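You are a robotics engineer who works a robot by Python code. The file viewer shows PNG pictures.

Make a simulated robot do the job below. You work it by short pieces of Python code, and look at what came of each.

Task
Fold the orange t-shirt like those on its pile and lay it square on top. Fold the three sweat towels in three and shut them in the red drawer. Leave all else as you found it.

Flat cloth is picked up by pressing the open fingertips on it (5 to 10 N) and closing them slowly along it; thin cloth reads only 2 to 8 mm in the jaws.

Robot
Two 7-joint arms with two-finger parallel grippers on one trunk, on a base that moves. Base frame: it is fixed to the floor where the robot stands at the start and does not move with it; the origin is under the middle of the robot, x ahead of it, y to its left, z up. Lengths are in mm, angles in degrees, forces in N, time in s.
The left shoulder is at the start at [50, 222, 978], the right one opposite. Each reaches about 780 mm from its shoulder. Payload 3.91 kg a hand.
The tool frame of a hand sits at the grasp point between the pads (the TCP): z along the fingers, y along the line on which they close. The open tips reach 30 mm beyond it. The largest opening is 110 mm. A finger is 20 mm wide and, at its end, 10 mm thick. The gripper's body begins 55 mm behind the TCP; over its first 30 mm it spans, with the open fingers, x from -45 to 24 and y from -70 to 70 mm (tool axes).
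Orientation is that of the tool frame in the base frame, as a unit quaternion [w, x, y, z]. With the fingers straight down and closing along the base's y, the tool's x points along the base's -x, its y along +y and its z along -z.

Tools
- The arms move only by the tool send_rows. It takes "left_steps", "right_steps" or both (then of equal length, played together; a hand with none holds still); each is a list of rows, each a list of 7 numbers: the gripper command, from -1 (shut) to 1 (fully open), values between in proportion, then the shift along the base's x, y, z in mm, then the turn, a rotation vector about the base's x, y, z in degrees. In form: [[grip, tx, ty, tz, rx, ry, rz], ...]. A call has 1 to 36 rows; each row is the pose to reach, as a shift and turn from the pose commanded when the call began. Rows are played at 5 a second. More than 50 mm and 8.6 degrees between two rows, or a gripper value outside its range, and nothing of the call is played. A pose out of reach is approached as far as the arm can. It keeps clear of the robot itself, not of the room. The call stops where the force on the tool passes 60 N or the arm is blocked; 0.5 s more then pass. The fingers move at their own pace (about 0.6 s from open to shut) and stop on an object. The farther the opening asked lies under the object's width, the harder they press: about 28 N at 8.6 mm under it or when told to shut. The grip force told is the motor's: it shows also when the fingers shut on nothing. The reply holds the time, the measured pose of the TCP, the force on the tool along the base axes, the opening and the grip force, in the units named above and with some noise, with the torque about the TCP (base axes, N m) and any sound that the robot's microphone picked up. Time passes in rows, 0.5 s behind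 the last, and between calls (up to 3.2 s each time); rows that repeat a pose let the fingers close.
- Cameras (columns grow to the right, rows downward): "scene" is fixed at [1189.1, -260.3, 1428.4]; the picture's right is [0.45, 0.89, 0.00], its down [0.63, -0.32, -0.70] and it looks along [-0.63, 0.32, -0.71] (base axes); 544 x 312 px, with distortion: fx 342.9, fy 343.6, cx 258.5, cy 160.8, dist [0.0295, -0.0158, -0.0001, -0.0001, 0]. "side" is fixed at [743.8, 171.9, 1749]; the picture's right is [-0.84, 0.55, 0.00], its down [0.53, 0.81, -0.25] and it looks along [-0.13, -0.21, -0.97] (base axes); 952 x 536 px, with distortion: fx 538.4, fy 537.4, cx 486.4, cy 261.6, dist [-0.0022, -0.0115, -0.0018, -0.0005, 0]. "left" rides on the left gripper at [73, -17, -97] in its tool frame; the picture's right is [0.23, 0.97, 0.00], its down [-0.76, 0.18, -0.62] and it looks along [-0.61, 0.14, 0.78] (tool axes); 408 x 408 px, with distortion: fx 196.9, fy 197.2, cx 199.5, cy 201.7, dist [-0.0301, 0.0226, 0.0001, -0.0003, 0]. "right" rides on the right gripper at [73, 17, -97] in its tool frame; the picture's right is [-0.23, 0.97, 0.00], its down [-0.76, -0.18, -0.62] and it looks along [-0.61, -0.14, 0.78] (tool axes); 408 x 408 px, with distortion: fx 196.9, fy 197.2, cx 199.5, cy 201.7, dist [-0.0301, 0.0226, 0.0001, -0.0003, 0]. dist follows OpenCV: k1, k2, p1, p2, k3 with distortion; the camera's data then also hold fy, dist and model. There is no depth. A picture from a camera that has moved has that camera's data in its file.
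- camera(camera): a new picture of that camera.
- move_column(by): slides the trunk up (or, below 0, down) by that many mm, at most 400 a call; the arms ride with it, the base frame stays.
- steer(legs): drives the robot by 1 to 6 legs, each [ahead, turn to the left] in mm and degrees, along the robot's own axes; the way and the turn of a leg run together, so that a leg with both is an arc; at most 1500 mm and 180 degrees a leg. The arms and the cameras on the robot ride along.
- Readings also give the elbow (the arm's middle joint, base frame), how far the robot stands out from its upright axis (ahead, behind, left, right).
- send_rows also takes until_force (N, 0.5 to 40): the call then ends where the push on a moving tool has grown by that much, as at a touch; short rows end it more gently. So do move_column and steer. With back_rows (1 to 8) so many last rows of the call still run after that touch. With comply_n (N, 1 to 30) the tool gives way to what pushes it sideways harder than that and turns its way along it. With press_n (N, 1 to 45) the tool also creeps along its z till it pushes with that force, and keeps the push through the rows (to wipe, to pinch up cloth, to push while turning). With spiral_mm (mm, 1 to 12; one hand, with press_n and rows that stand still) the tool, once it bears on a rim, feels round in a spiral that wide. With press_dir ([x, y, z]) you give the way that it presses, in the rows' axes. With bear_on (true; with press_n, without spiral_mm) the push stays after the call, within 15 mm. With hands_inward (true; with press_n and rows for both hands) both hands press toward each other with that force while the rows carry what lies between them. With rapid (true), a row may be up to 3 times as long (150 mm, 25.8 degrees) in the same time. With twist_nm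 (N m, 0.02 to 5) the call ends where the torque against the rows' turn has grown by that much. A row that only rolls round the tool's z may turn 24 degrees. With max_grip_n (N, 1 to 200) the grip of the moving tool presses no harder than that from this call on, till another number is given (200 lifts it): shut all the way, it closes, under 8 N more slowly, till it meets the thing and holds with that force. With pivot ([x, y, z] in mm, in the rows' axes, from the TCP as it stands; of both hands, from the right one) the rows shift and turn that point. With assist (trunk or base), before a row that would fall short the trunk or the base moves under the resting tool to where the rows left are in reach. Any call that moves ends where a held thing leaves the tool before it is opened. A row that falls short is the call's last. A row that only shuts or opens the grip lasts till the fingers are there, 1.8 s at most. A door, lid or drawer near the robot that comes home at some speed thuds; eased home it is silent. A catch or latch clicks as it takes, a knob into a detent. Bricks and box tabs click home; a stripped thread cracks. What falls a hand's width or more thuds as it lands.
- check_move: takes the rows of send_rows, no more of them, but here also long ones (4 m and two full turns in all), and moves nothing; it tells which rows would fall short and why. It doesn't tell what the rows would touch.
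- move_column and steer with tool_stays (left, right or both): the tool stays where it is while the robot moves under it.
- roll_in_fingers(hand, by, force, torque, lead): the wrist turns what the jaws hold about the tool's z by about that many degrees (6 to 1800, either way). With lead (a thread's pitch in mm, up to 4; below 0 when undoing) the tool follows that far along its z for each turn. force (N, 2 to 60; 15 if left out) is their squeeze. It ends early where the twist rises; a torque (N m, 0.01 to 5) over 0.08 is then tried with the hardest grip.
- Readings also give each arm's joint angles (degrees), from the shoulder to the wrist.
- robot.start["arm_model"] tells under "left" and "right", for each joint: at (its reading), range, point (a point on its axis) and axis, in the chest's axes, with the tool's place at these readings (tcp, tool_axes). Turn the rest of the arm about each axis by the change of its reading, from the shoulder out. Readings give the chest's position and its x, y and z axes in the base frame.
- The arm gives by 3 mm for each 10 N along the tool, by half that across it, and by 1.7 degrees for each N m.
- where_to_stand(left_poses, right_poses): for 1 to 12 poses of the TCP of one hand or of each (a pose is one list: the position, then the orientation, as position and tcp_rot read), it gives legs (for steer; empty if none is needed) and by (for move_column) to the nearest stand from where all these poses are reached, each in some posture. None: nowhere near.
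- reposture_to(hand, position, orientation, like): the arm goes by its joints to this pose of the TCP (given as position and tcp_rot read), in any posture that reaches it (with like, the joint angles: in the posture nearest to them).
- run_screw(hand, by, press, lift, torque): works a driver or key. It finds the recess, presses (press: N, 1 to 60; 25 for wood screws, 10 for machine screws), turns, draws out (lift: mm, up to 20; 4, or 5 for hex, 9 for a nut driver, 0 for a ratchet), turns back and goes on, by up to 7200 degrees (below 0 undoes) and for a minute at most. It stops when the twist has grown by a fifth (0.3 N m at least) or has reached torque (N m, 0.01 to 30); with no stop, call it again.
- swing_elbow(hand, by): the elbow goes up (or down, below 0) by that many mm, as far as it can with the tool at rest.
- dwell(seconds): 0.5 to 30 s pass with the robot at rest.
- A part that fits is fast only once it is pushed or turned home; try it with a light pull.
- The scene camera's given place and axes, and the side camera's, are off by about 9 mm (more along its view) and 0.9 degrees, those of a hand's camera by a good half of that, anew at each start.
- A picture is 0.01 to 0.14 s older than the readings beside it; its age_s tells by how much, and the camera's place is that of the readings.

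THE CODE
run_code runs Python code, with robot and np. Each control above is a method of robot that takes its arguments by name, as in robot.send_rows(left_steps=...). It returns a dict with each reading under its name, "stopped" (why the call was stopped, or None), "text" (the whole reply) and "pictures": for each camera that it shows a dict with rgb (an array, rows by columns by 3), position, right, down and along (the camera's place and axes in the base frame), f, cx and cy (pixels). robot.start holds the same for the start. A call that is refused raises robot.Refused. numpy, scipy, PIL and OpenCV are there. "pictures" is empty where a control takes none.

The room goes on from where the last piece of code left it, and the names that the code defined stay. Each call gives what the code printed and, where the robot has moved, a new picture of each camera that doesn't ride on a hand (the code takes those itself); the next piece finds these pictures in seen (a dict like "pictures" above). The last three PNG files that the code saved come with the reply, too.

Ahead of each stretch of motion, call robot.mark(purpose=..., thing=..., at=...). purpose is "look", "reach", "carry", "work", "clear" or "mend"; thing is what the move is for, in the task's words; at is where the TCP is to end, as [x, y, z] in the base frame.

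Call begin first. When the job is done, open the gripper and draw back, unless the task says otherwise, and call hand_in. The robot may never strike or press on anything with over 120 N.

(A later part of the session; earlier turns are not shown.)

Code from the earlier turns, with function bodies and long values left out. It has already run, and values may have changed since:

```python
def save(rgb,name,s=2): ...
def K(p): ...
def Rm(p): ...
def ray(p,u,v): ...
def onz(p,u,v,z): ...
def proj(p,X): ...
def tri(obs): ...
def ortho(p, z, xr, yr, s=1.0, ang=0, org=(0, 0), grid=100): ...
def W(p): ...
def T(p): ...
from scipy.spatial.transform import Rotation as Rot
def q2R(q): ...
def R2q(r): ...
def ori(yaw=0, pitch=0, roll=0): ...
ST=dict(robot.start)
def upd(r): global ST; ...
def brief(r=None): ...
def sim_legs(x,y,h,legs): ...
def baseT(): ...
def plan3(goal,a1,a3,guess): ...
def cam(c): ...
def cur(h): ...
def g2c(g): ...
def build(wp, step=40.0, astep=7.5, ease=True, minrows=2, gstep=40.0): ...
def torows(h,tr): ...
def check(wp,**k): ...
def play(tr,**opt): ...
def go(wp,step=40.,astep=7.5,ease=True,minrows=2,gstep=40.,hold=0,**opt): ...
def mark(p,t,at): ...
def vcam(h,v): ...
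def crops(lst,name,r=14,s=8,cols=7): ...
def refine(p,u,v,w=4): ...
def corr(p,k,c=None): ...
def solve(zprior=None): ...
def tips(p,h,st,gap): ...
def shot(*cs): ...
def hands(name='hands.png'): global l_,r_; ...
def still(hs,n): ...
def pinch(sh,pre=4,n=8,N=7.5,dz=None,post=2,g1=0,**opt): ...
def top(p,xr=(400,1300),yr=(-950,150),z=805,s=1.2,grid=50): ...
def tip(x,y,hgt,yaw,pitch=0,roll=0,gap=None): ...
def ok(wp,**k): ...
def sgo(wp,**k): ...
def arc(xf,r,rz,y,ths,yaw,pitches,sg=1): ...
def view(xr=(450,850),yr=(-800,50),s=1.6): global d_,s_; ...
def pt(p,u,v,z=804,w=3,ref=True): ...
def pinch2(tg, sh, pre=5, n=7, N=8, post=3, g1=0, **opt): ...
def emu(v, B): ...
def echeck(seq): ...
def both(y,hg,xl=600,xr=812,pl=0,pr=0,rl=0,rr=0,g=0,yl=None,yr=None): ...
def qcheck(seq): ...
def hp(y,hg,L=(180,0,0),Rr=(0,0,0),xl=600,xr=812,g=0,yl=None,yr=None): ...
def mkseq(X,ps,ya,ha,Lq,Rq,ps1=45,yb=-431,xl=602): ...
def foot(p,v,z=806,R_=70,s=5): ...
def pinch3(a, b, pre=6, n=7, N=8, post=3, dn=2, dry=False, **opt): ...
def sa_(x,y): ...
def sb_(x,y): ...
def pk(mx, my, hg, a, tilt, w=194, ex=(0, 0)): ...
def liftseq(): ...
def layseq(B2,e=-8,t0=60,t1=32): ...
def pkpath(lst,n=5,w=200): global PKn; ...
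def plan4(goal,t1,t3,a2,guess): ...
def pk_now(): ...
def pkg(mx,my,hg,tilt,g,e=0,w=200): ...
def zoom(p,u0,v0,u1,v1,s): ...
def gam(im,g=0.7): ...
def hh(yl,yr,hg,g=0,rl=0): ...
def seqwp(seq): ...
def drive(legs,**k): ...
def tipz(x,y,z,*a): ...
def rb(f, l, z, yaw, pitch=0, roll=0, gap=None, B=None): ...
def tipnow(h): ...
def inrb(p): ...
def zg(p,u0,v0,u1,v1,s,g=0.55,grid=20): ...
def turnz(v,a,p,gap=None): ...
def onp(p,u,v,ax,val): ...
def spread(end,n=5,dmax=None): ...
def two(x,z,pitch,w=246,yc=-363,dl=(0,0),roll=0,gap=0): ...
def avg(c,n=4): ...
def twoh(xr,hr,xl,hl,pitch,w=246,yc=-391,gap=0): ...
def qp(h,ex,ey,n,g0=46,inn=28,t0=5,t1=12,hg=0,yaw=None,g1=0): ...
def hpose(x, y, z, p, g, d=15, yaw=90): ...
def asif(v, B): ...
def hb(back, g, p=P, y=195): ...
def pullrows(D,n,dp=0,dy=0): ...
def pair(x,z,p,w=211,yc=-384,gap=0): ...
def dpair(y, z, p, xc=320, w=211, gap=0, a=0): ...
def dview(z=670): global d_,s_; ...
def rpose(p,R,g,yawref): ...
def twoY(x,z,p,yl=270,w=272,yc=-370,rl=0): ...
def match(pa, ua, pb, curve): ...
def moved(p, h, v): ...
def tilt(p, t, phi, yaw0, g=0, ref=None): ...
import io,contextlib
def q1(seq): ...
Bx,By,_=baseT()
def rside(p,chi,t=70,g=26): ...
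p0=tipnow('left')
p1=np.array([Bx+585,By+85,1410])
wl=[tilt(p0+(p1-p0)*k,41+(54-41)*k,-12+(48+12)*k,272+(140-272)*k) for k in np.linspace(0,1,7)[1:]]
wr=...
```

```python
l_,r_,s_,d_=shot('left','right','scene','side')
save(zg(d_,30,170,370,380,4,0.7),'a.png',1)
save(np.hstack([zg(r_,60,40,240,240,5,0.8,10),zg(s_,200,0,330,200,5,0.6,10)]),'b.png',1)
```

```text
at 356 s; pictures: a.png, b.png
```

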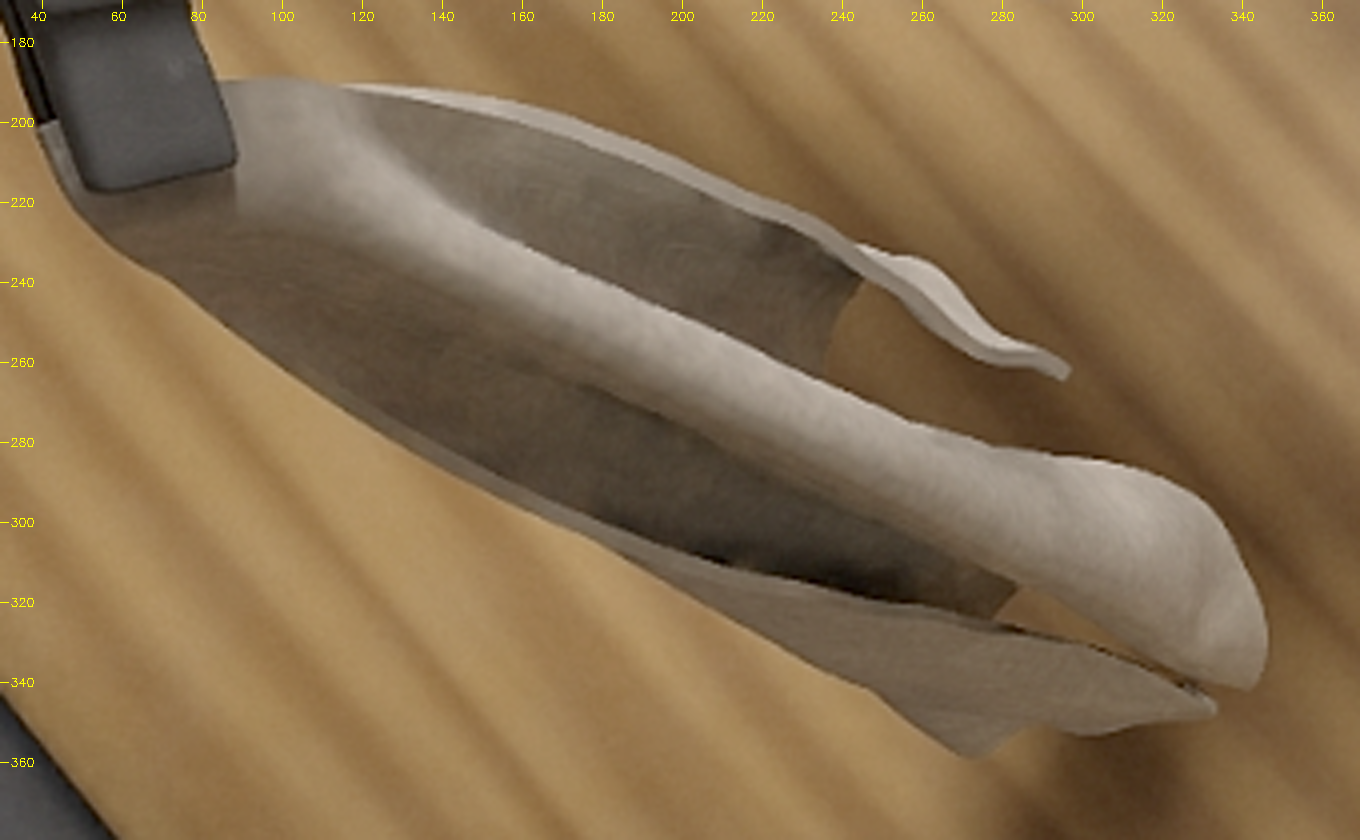

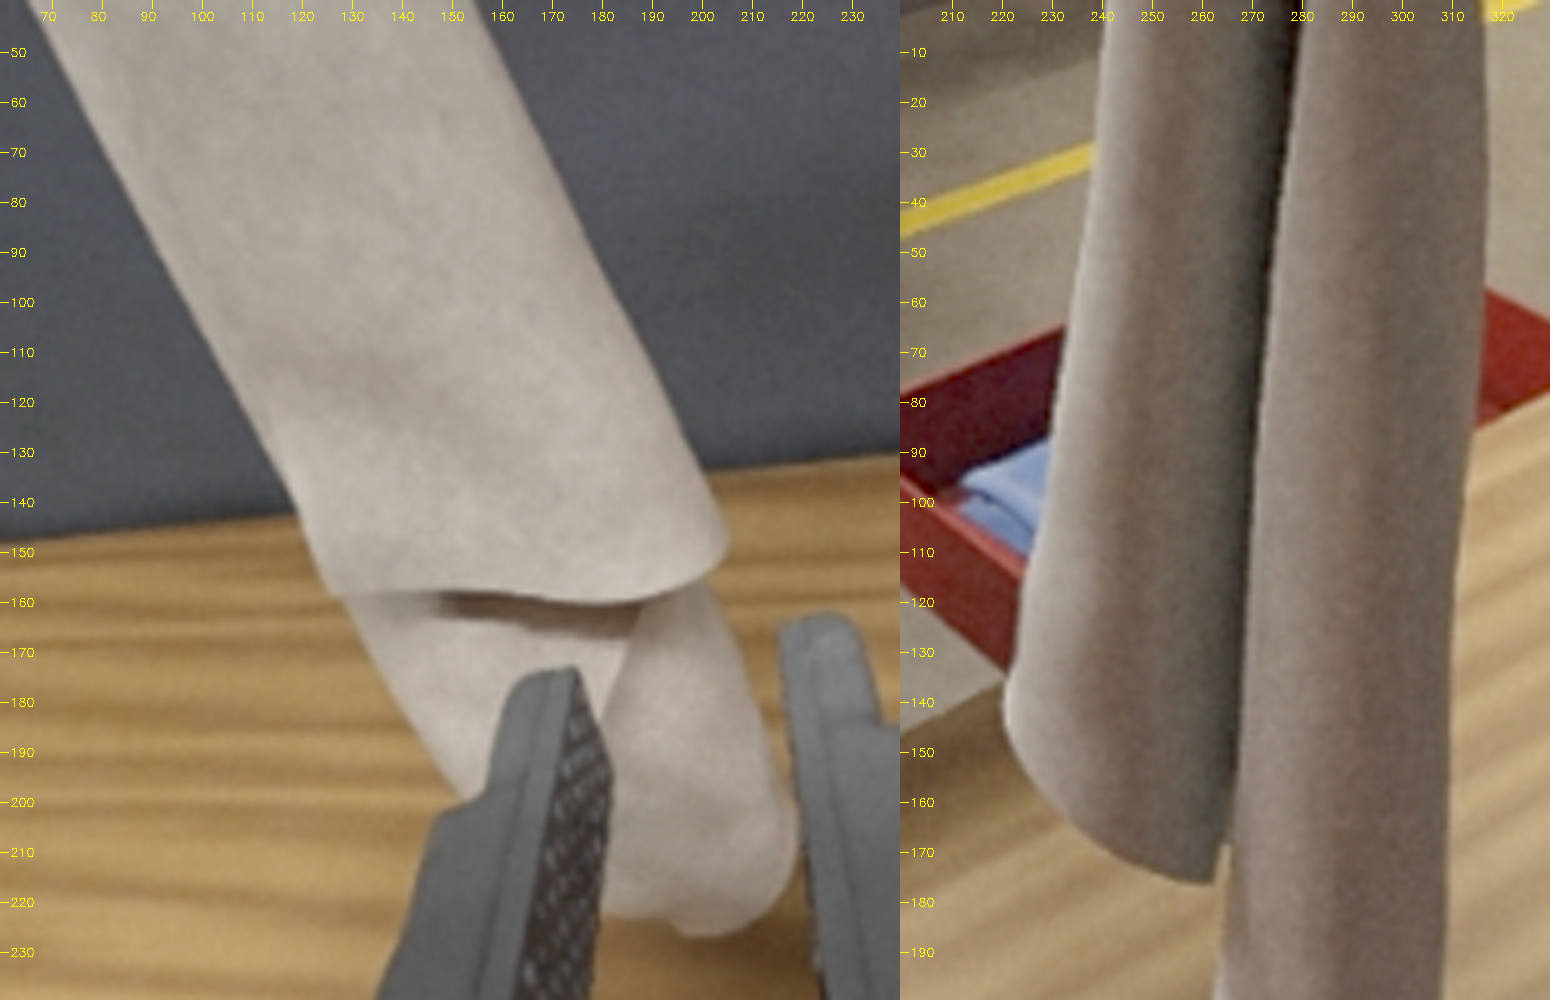

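```python
X,e=tri([(d_,296,263),(r_,126,158.5)]);print('B',np.round(T(X)),e,tipnow('left'))
cd=[(296,263),(286,257),(277,252),(270,244),(262,236),(252,234),(243,243),(237,255),(236,264)]
for uv in [(135,158),(145,157.5),(160,158.5),(175,160),(190,159),(200,154),(205,149)]: print(uv,match(r_,uv,d_,cd))
ce=[(296,263),(283,259),(272,256),(258,244),(245,235),(230,226),(200,214),(170,201),(140,194)]
for uv in [(121,147),(115,130),(105,112),(90,85),(70,48)]: print(uv,match(r_,uv,d_,ce))
```

```text
B [ 802. -254. 1146.] [1.2, 1.2] [ 868.2 -272.1 1410.1]
(135, 158) (array([ 804., -261., 1142.]), [0.1, 0.1])
(145, 157.5) (array([ 807., -272., 1139.]), [0.0, 0.0])
(160, 158.5) (array([ 811., -287., 1131.]), [0.1, 0.1])
(175, 160) (array([ 811., -304., 1127.]), [0.1, 0.1])
(190, 159) (array([ 813., -321., 1124.]), [0.0, 0.0])
(200, 154) (array([ 825., -331., 1119.]), [0.1, 0.1])
(205, 149) (array([ 847., -333., 1105.]), [0.0, 0.0])
(121, 147) (array([ 805., -254., 1160.]), [0.1, 0.1])
(115, 130) (array([ 809., -257., 1178.]), [0.1, 0.1])
(105, 112) (array([ 812., -257., 1197.]), [0.0, 0.0])
(90, 85) (array([ 811., -261., 1222.]), [0.1, 0.1])
(70, 48) (array([ 811., -265., 1247.]), [0.1, 0.1])
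at 356 s; pictures: none, as the robot has not moved
```

```python
def q2(seq):
    with contextlib.redirect_stdout(io.StringIO()): r=echeck(seq)
    t=r['text']
    if 'every row' in t: return 'ok'
    return ('alt ' if 'another posture' in t else '')+t.split('(row')[1][4:16]
for f,l in ((517,103),(480,20),(480,-60),(460,-130)):
    for t in (40,55):
        print(f,l,t,[(chi,q2([(None,{'right':rside([Bx+f+10,By+l-20,1150],chi,t)})])) for chi in (-20,-35,-50,-65)])
for f,l in ((560,0),(540,-80),(520,-150)):
    print(f,l,[(phi,q2([(None,{'left':tilt([Bx+f,By+l,1400],54,phi,140)})])) for phi in (40,30,20,10)])
```

```text
517 103 40 [(-20, 'ok'), (-35, 'ok'), (-50, 'joint 2 at i'), (-65, 'joint 2, 6 a')]
517 103 55 [(-20, 'ok'), (-35, 'ok'), (-50, 'joint 2, 6 a'), (-65, 'joint 2, 6 a')]
480 20 40 [(-20, 'ok'), (-35, 'ok'), (-50, 'ok'), (-65, 'ok')]
480 20 55 [(-20, 'ok'), (-35, 'ok'), (-50, 'ok'), (-65, 'ok')]
480 -60 40 [(-20, 'ok'), (-35, 'ok'), (-50, 'ok'), (-65, 'ok')]
480 -60 55 [(-20, 'ok'), (-35, 'ok'), (-50, 'ok'), (-65, 'ok')]
460 -130 40 [(-20, 'ok'), (-35, 'ok'), (-50, 'ok'), (-65, 'ok')]
460 -130 55 [(-20, 'ok'), (-35, 'ok'), (-50, 'ok'), (-65, 'ok')]
560 0 [(40, 'the arm woul'), (30, 'ok'), (20, 'ok'), (10, 'ok')]
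540 -80 [(40, 'the arm woul'), (30, 'the arm woul'), (20, 'the arm woul'), (10, 'ok')]
520 -150 [(40, 'the arm woul'), (30, 'the arm woul'), (20, 'the arm woul'), (10, 'the arm woul')]
at 356 s; pictures: scene, side
```

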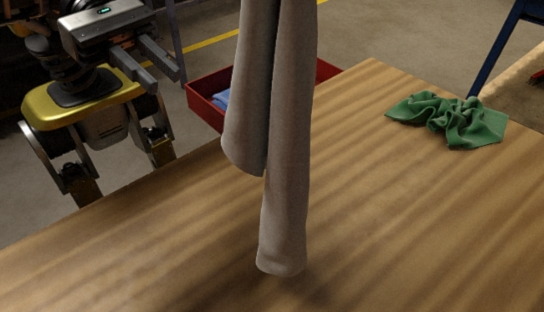

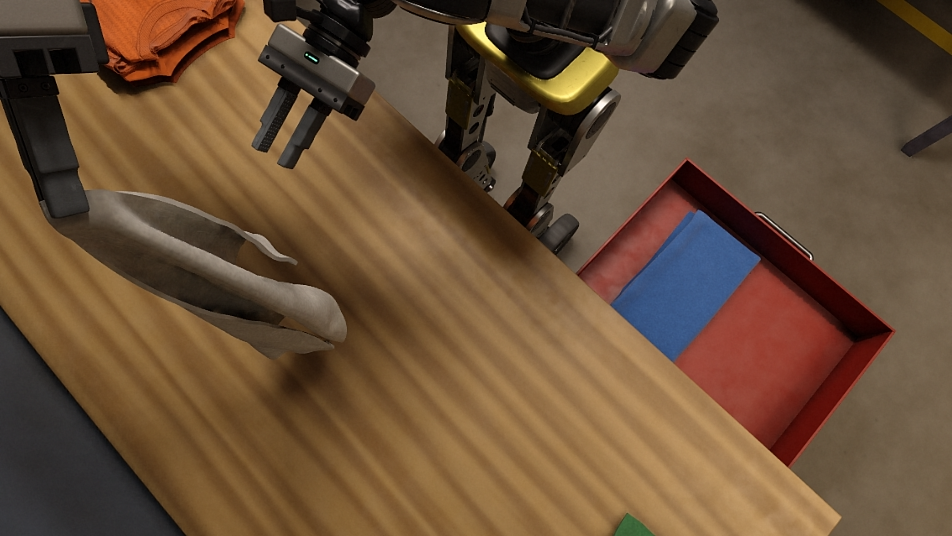

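```python
p0=tipnow('left');p1=np.array([Bx+556,By+36,1410])
wl=[tilt(p0+(p1-p0)*k,54,48-9*k,140) for k in np.linspace(0,1,5)[1:]]
wr=[rside(p,chi,t,30) for p,chi,t in (((734,-322,1186),-7,64),((728,-292,1190),-24,57),((732,-268,1192),-41,50),((748,-258,1190),-57,45))]
print(np.round(wl[-1]),np.round(wr))
mark('reach','white sweat towel',wr[-1])
r=sgo({'left':wl,'right':wr},astep=6)
if r: upd(robot.dwell(seconds=3))
hands()
```

```text
[ 822. -336. 1428.  194.   39.   41.    0.] [[ 707. -319. 1199. -196.   63.  -14.   30.]
 [ 705. -282. 1206. -219.   50.  -32.   30.]
 [ 715. -253. 1211. -234.   35.  -38.   30.]
 [ 736. -240. 1211. -245.   23.  -40.   30.]]
14 rows: right hand would fall short: row 11, 12, 13, 14 (row 11: the arm would meet the robot's body; short by 3.0 mm and 2.0 degrees; no clear posture reaches the last pose from here; it does with the tool turned by [8.0, -7.0, 11.0] degrees about the base axes; with assist the robot looks for a place from which the rows are in reach)
NOT MOVED
at 356 s; pictures: scene, side, hands.png
```

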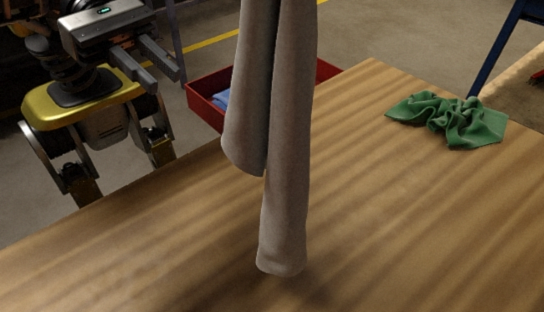

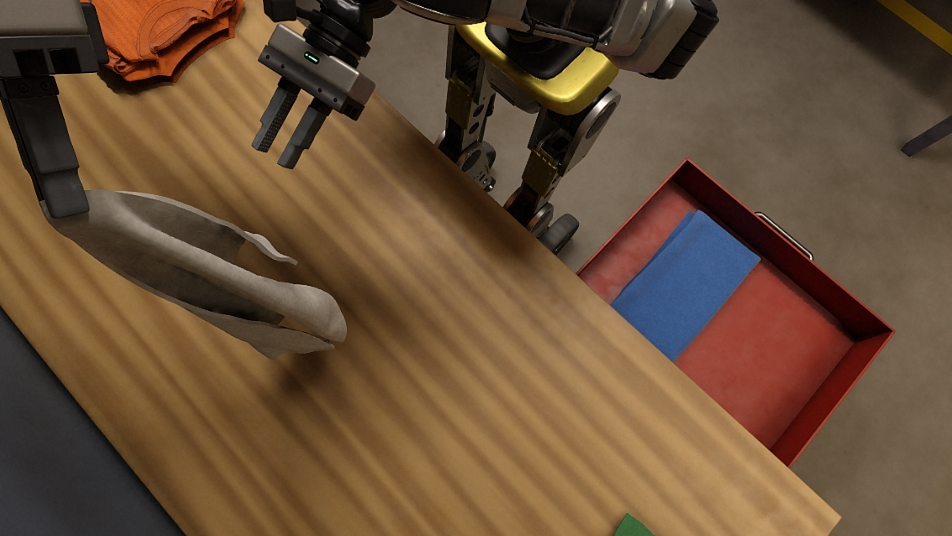

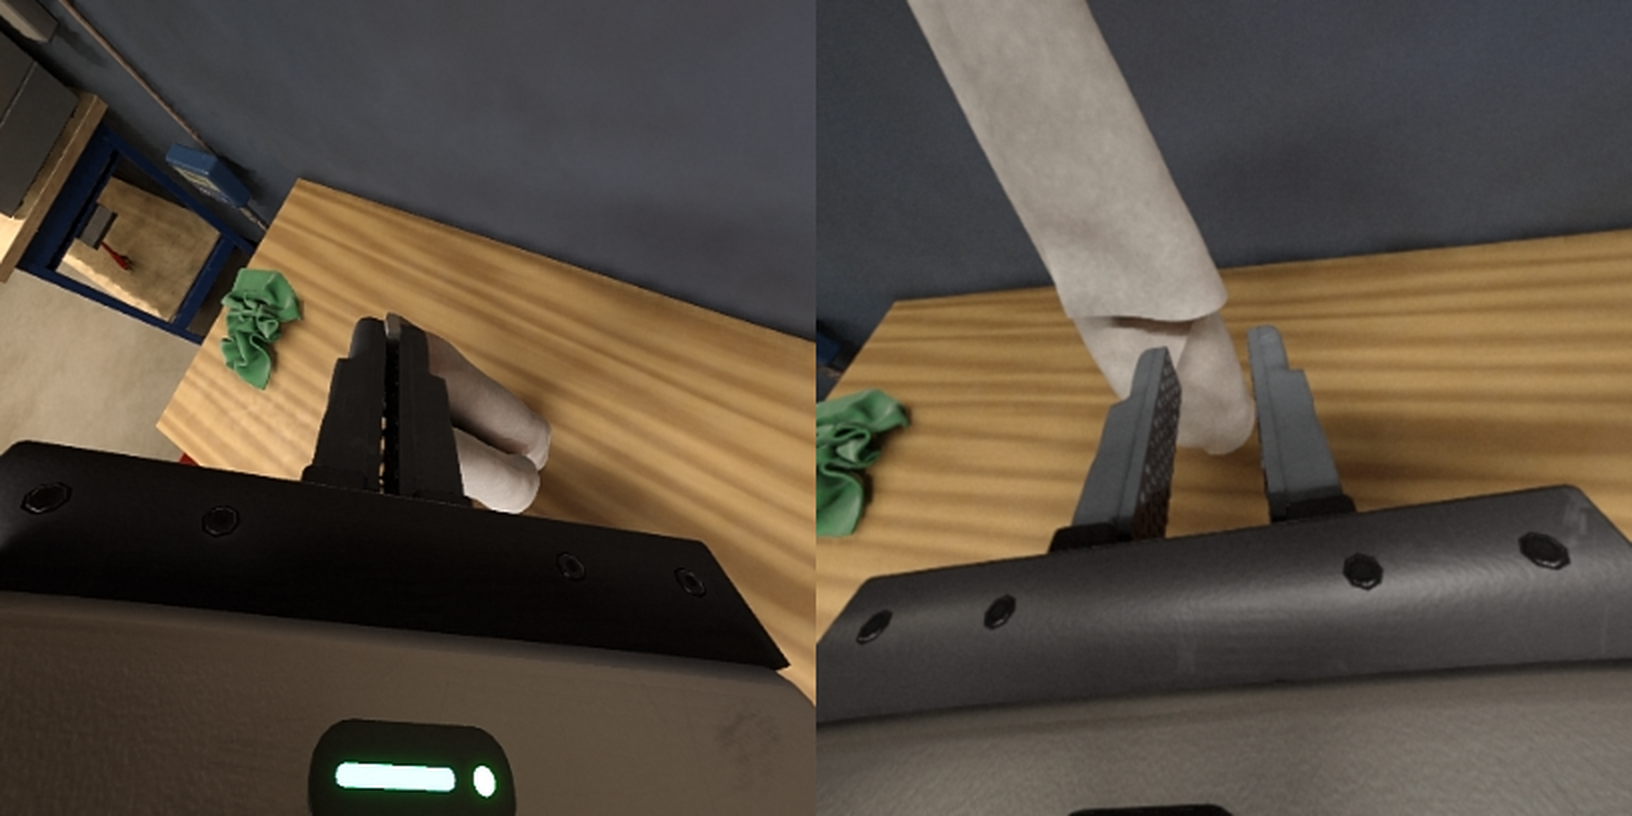

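```python
def var(f,l,z,phi,chi,t):
    p1=np.array([Bx+f,By+l,z]);Bp=p1+[-66,18,-264]
    wl=[tilt(p0+(p1-p0)*k,54,48+(phi-48)*k,140) for k in np.linspace(0,1,5)[1:]]
    ax=np.array([np.cos(np.radians(chi))*np.sin(np.radians(t)),np.sin(np.radians(chi))*np.sin(np.radians(t)),-np.cos(np.radians(t))])
    e=Bp+[3,-8,10]-38*ax;s=tipnow('right')
    wr=[rside(s+(e-s)*k+[-22*np.sin(np.pi*k),0,0],10+(chi-10)*k,70+(t-70)*k,30) for k in np.linspace(0,1,5)[1:]]
    return wl,wr
for a in [(556,36,1410,39,-55,60),(550,10,1410,32,-58,60),(550,10,1420,32,-60,70),(545,-20,1420,26,-62,62),(556,36,1420,39,-48,62)]:
    wl,wr=var(*a);print(a);check({'left':wl,'right':wr},astep=6)
```

```text
(556, 36, 1410, 39, -55, 60)
13 rows: right hand would fall short: row 11, 12, 13 (row 11: the arm would meet the robot's body; short by 9.0 mm and 4.0 degrees; no clear posture reaches the last pose from here; it does with the tool turned by [5.0, -5.0, 13.0] degrees about the base axes; with assist the robot looks for a place from which the rows are in reach)
(550, 10, 1410, 32, -58, 60)
13 rows: right hand would fall short: row 11, 12, 13 (row 11: the arm would meet the robot's body; short by 3.0 mm and 2.0 degrees; no clear posture reaches the last pose from here; it does with the tool turned by [5.0, -5.0, 13.0] degrees about the base axes; with assist the robot looks for a place from which the rows are in reach)
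(550, 10, 1420, 32, -60, 70)
13 rows: right hand would fall short: row 10, 11, 12, 13 (row 10: the arm would meet the robot's body; short by 8.0 mm and 5.0 degrees; no clear posture reaches the last pose from here; it does with the tool turned by [7.0, -7.0, 28.0] degrees about the base axes; with assist the robot looks for a place from which the rows are in reach)
(545, -20, 1420, 26, -62, 62)
14 rows: right hand would fall short: row 12, 13, 14 (row 12: the arm would meet the robot's body; short by 4.0 mm and 2.0 degrees; no clear posture reaches the last pose from here; it does with the tool turned by [5.0, -5.0, 13.0] degrees about the base axes; with assist the robot looks for a place from which the rows are in reach)
(556, 36, 1420, 39, -48, 62)
11 rows: right hand would fall short: row 10, 11 (row 10: the arm would meet the robot's body; short by 14.0 mm and 6.0 degrees; no clear posture reaches the last pose from here; it does with the tool turned by [6.0, -4.0, 13.0] degrees about the base axes; with assist the robot looks for a place from which the rows are in reach)
at 356 s; pictures: scene, side
```

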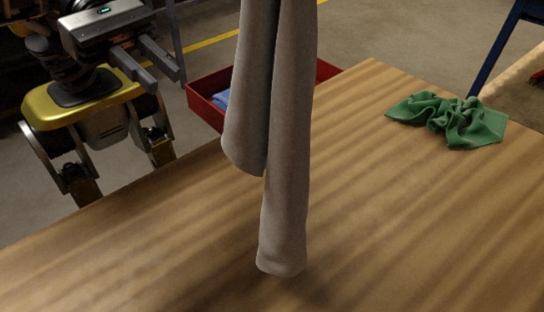

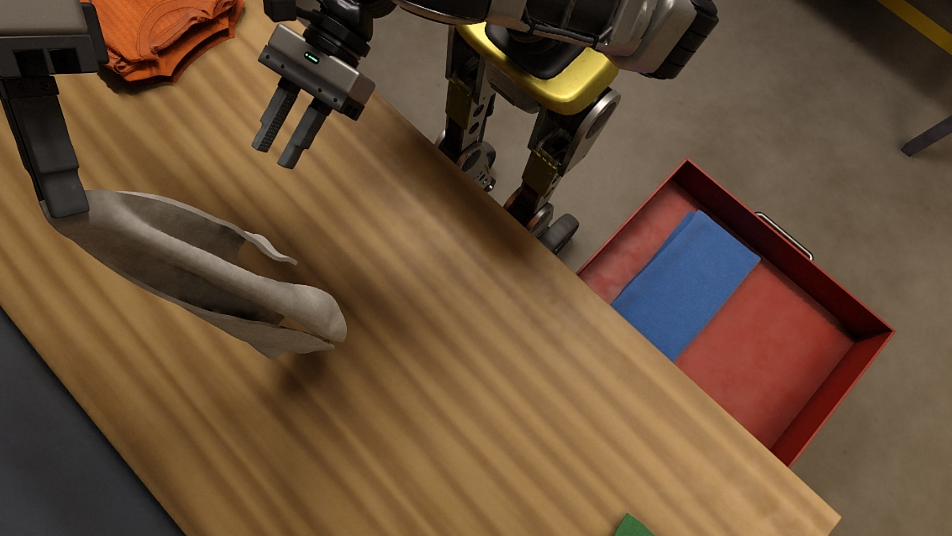

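```python
def okq(wp,**k):
    with contextlib.redirect_stdout(io.StringIO()): r=check(wp,**k)
    t=r['text'];return 'ok' if 'every row' in t else t[:90]
for a in [(560,36,1410,39,-50,40),(565,10,1410,32,-55,42),(560,-20,1410,26,-60,45),(560,-20,1410,26,-55,50),(550,-60,1410,15,-68,48),(575,60,1410,44,-42,40),(585,85,1410,48,-35,38)]:
    wl,wr=var(*a);print(a,okq({'left':wl,'right':wr},astep=6))
```

```text
(560, 36, 1410, 39, -50, 40) ok
(565, 10, 1410, 32, -55, 42) ok
(560, -20, 1410, 26, -60, 45) ok
(560, -20, 1410, 26, -55, 50) ok
(550, -60, 1410, 15, -68, 48) ok
(575, 60, 1410, 44, -42, 40) ok
(585, 85, 1410, 48, -35, 38) right hand would fall short: row 5, 6 (row 5: the arm would meet the other arm; short by 5
at 356 s; pictures: scene, side
```

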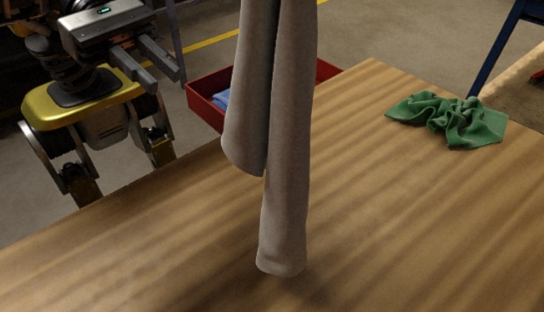

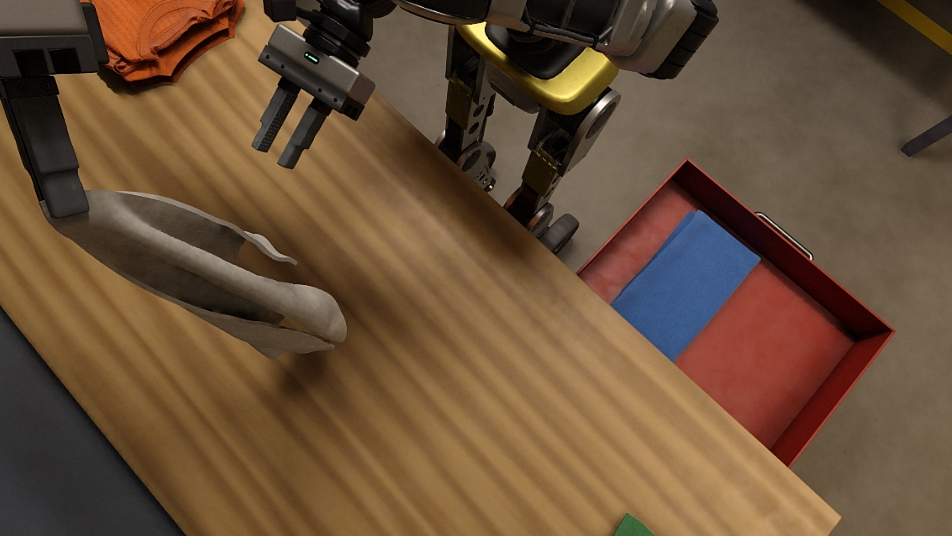

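```python
wl,wr=var(563,10,1410,33,-55,43)
mark('reach','white sweat towel',wr[-1])
r=sgo({'left':wl,'right':wr},astep=5)
if r: upd(robot.dwell(seconds=4))
hands();s_,d_=shot('scene','side')
save(np.hstack([zg(r_,100,60,300,260,4,0.8,10),zg(d_,170,100,370,300,4,0.7,10)]),'a.png',1)
```

```text
16 rows: every row is in reach
t=359.9 stopped=None
 left: T=[ 828.  -360.  1428.2] F=[ 0.8  2.2 -2.3] gap=2.6 gf=26.6 q=[134, -17, -99, 35, -102, 101, 32] elb=[ 538. -236. 1420.]
 right: T=[ 757.6 -299.3 1205.4] F=[ 0.3  1.2 -0.2] gap=29.6 gf=0.1 q=[121, -19, -109, 59, -85, 109, 122] elb=[ 576. -459. 1365.]
 base T=[ 285.4 -356.7] hd=1.1 chest z=1228.0 out=[570.0, 290.0, 290.0, 290.0]
at 364 s; pictures: scene, side, hands.png, a.png
```

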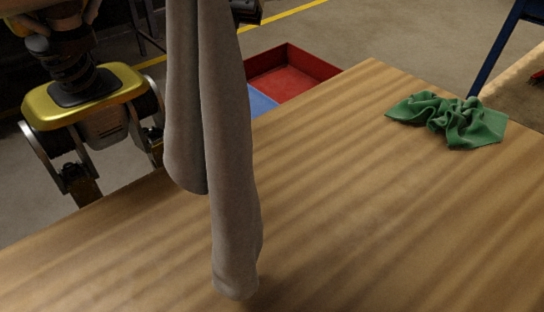

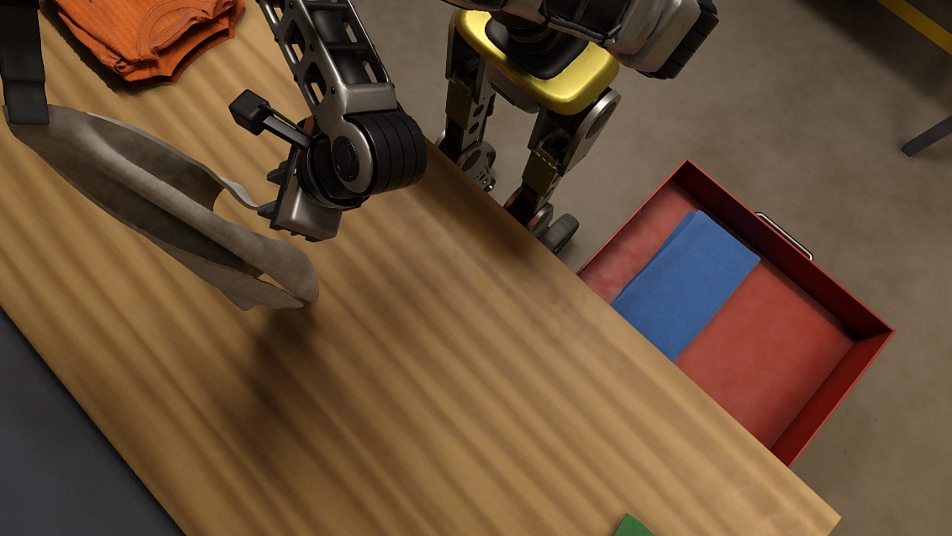

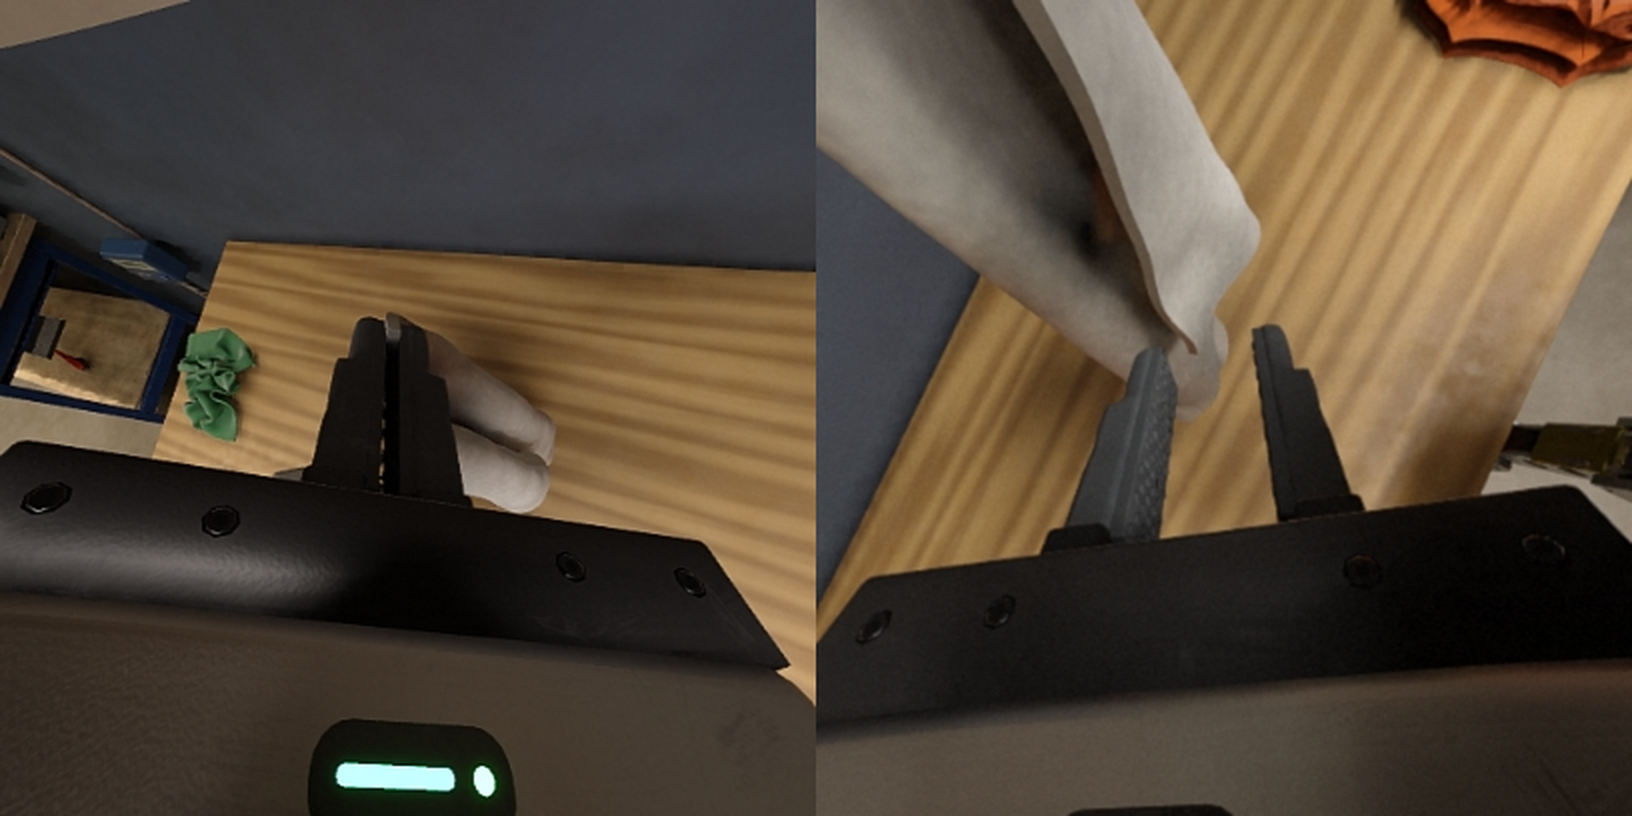

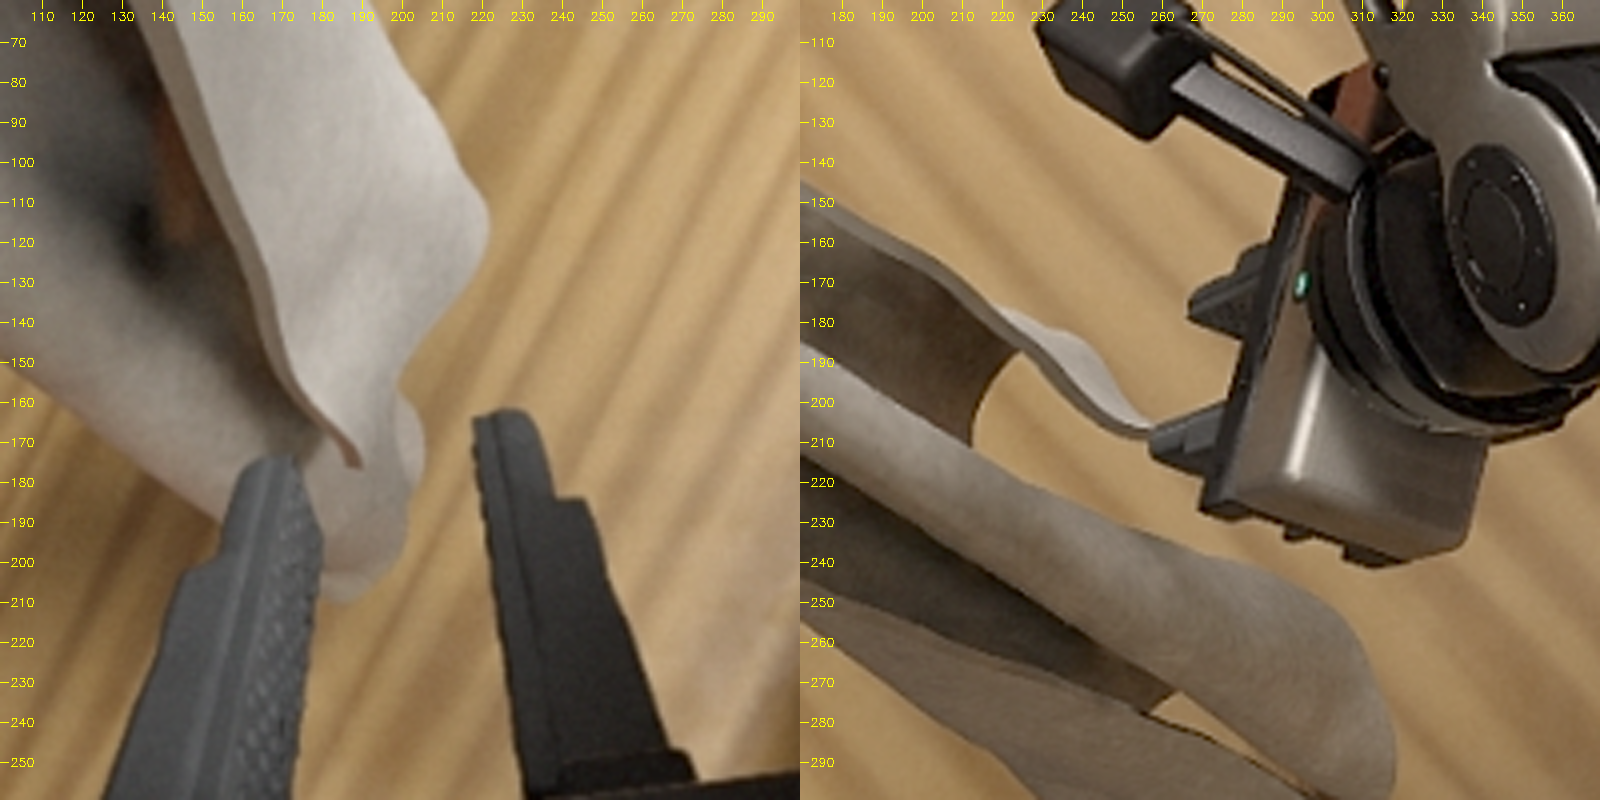

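```python
cd=[(275,215),(266,210),(257,208),(248,206),(240,200),(230,190),(218,178),(200,165),(172,148)]
Rr=q2R(ST['right_tcp_rot']);pr=np.array(ST['right_position'])
intool=lambda X:np.round(Rr.inv().apply(W(X)-pr),1)
for uv in [(188,176),(182,167),(174,158),(168,146),(163,128),(150,98)]:
    X,e=match(r_,uv,d_,cd);print(uv,X,e,intool(X))
cb=[(257,206),(250,200),(244,191),(237,184),(228,181)]
for uv in [(197,160),(203,146),(212,134),(220,122)]:
    X,e=match(r_,uv,d_,cb);print('low',uv,X,e,intool(X))
for z in (1140,1146,1152): print(np.round(onp(r_,188,176,2,z)),intool(onp(r_,188,176,2,z)))
```

```text
(188, 176) [ 784. -316. 1160.] [0.1, 0.1] [-10.1 -11.1  53. ]
(182, 167) [ 787. -319. 1172.] [0.1, 0.1] [  1.2 -11.8  47.1]
(174, 158) [ 792. -321. 1183.] [0.1, 0.1] [ 12.  -14.7  42.2]
(168, 146) [ 795. -325. 1195.] [0.1, 0.1] [ 23.9 -14.9  37. ]
(163, 128) [ 795. -330. 1212.] [0.1, 0.1] [ 38.6 -12.   27.5]
(150, 98) [ 793. -334. 1237.] [0.1, 0.1] [57.3 -8.  10.8]
low (197, 160) [ 787. -334. 1152.] [2.7, 2.7] [-3.7 -3.2 70.1]
low (203, 146) [ 790. -351. 1133.] [0.0, 0.0] [-5.4  4.  94.7]
low (212, 134) [ 791. -370. 1119.] [0.0, 0.0] [ -3.4  14.1 115.9]
low (220, 122) [ 789. -386. 1117.] [0.0, 0.0] [  3.9  24.9 125.6]
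[ 789. -318. 1140.] [-20.6 -14.4  70.5]
[ 788. -317. 1146.] [-17.6 -13.4  65.2]
[ 786. -317. 1152.] [-14.5 -12.3  59.8]
at 364 s; pictures: none, as the robot has not moved
```

```python
c=cur('right')
def tsh(h,v,g): 
    c=cur(h);return [*T(np.array(ST[h+'_position'])+q2R(ST[h+'_tcp_rot']).apply(v)),*c[3:6],g]
wr=[tsh('right',[2,-9,16],28),tsh('right',[2,-7,48],26)]
mark('reach','white sweat towel',wr[-1])
sgo({'right':wr},step=14)
r_,d_=shot('right','side')
save(np.hstack([zg(r_,100,60,300,260,4,0.8,10),zg(d_,150,100,350,300,4,0.7,10)]),'a.png',1)
```

```text
5 rows: every row is in reach
t=365.7 stopped=None
 left: T=[ 828.2 -359.5 1428.1] F=[ 0.8  2.3 -2.4] gap=2.6 gf=26.4 q=[134, -17, -100, 35, -102, 101, 32] elb=[ 538. -235. 1420.]
 right: T=[ 784.1 -323.4 1171.6] F=[-0.3  2.1 -0.8] gap=26.6 gf=0.0 q=[117, -16, -112, 62, -88, 104, 123] elb=[ 592. -476. 1351.]
 base T=[ 285.4 -356.7] hd=1.1 chest z=1228.0 out=[570.0, 290.0, 290.0, 290.0]
at 366 s; pictures: scene, side, a.png
```

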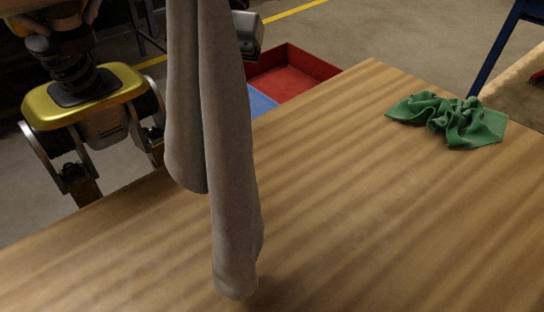

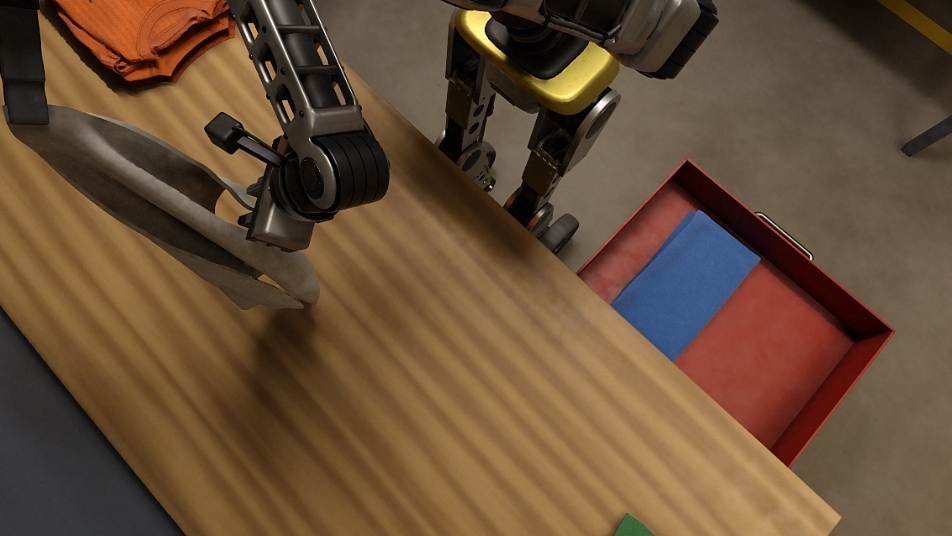

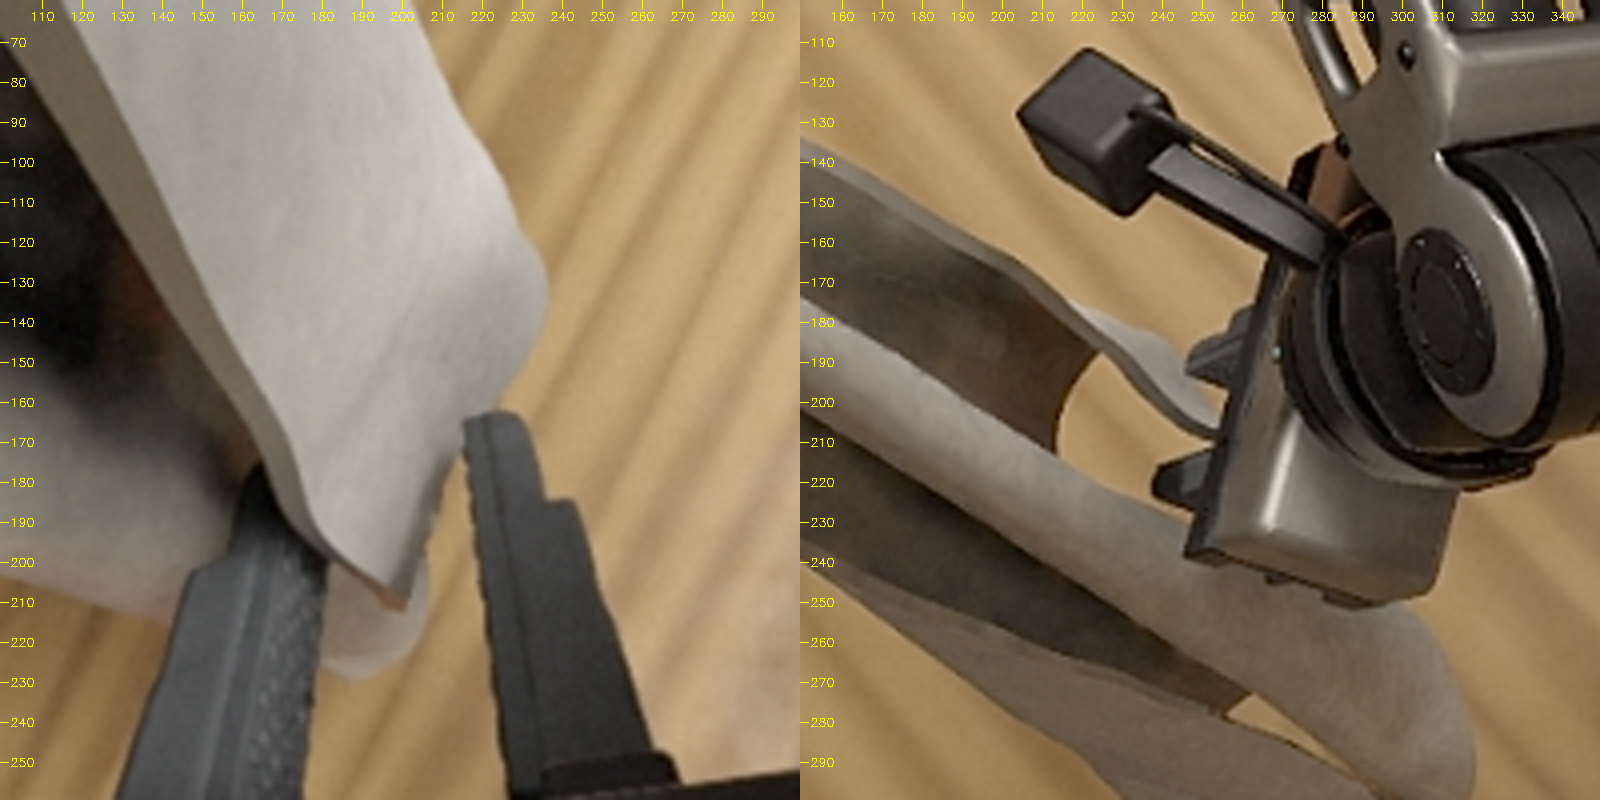

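```python
mark('work','white sweat towel',tipz(590,-505,1315,-90))
go({'right':[[None]*6+[0]]},minrows=3,ease=False)
def two2(x,z,p,w=268,yc=-375,dl=(0,12),yl=270,gap=0):
    return {'left':tipz(x+dl[0],yc+w/2,z+dl[1],yl,p,0,gap),'right':tipz(x,yc-w/2,z,-90,p,0,gap)}
wp=spread(two2(590,1312,0),n=6)
print(np.round(wp['left']),np.round(wp['right']))
check(wp,astep=7)
```

```text
t=368.1 stopped=None
 left: T=[ 828.2 -359.6 1428.1] F=[ 0.9  2.3 -2.3] gap=2.6 gf=26.1 q=[134, -17, -100, 35, -102, 101, 32] elb=[ 538. -235. 1420.]
 right: T=[ 784.6 -323.2 1171.8] F=[ 0.2  1.7 -0.7] gap=3.2 gf=18.8 q=[117, -16, -112, 61, -88, 104, 123] elb=[ 592. -476. 1351.]
 base T=[ 285.4 -356.7] hd=1.1 chest z=1228.0 out=[570.0, 290.0, 290.0, 290.0]
[[ 791. -329. 1434.  202.   36.   31.    0.]
 [ 753. -301. 1431.  215.   29.   25.    0.]
 [ 714. -277. 1420.  229.   21.   18.    0.]
 [ 673. -258. 1403.  243.   14.   12.    0.]
 [ 632. -245. 1381.  256.    7.    6.    0.]
 [ 590. -241. 1354.  270.    0.    0.    0.]] [[ 749. -365. 1182. -218.   19.  -32.    0.]
 [ 715. -404. 1201. -192.   15.  -25.    0.]
 [ 683. -439. 1228. -167.   12.  -19.    0.]
 [ 651. -469. 1261. -141.    8.  -13.    0.]
 [ 620. -493. 1299. -116.    4.   -6.    0.]
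 [ 590. -509. 1342.  -90.    0.    0.    0.]]
23 rows: every row is in reach
at 368 s; pictures: scene, side
```

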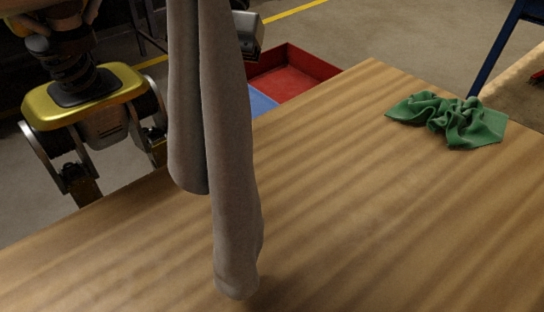

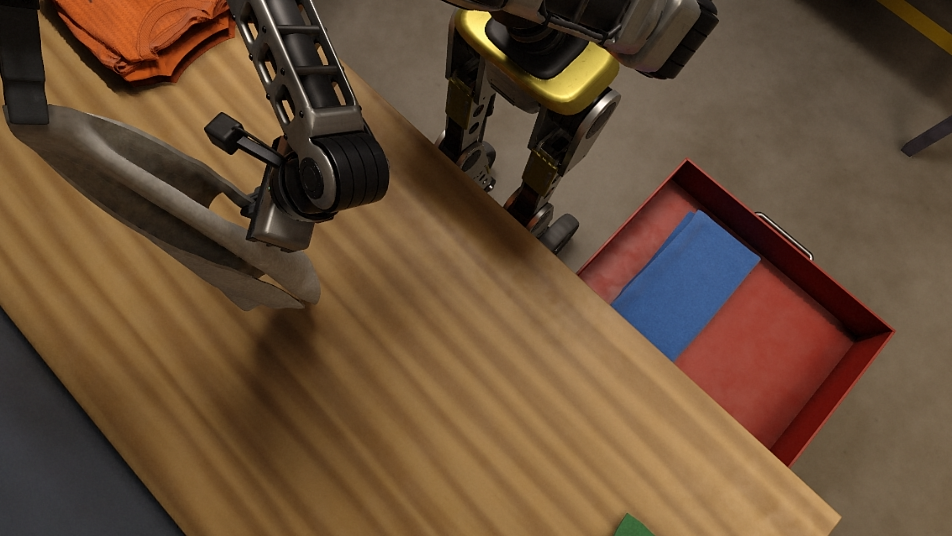

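```python
for i,(chi,t) in enumerate(((-22,47),(15,50),(52,46),(80,34),(90,17),(90,0))):
    wp['right'][i][3:6]=rside([0,0,0],chi,t)[3:6]
print(np.round(wp['right']))
r=sgo(wp,astep=7)
if r: upd(robot.dwell(seconds=1.5))
hands();s_,d_=shot('scene','side')
save(np.hstack([zg(s_,0,0,260,240,3,0.6),zg(d_,240,0,500,240,3,0.6)]),'a.png',1)
```

```text
[[ 749. -365. 1182. -211.   43.  -22.    0.]
 [ 715. -404. 1201. -157.   48.   17.    0.]
 [ 683. -439. 1228. -118.   26.   39.    0.]
 [ 651. -469. 1261.  -98.    6.   34.    0.]
 [ 620. -493. 1299.  -90.   -0.   17.    0.]
 [ 590. -509. 1342.  -90.   -0.   -0.    0.]]
27 rows: every row is in reach
t=374.0 stopped=None
 left: T=[ 589.4 -241.8 1353.3] F=[ 1.5 -0.  -2. ] gap=2.6 gf=26.1 q=[156, 30, -110, 96, -33, 101, 151] elb=[ 446.   -2. 1471.]
 right: T=[ 589.1 -508.9 1342.9] F=[-0.3  1.5 -1.5] gap=3.1 gf=18.2 q=[143, 40, -93, 102, -42, 110, -19] elb=[ 488. -754. 1419.]
 base T=[ 285.5 -356.7] hd=1.1 chest z=1228.8 out=[360.0, 290.0, 420.0, 460.0]
at 377 s; pictures: scene, side, hands.png, a.png
```

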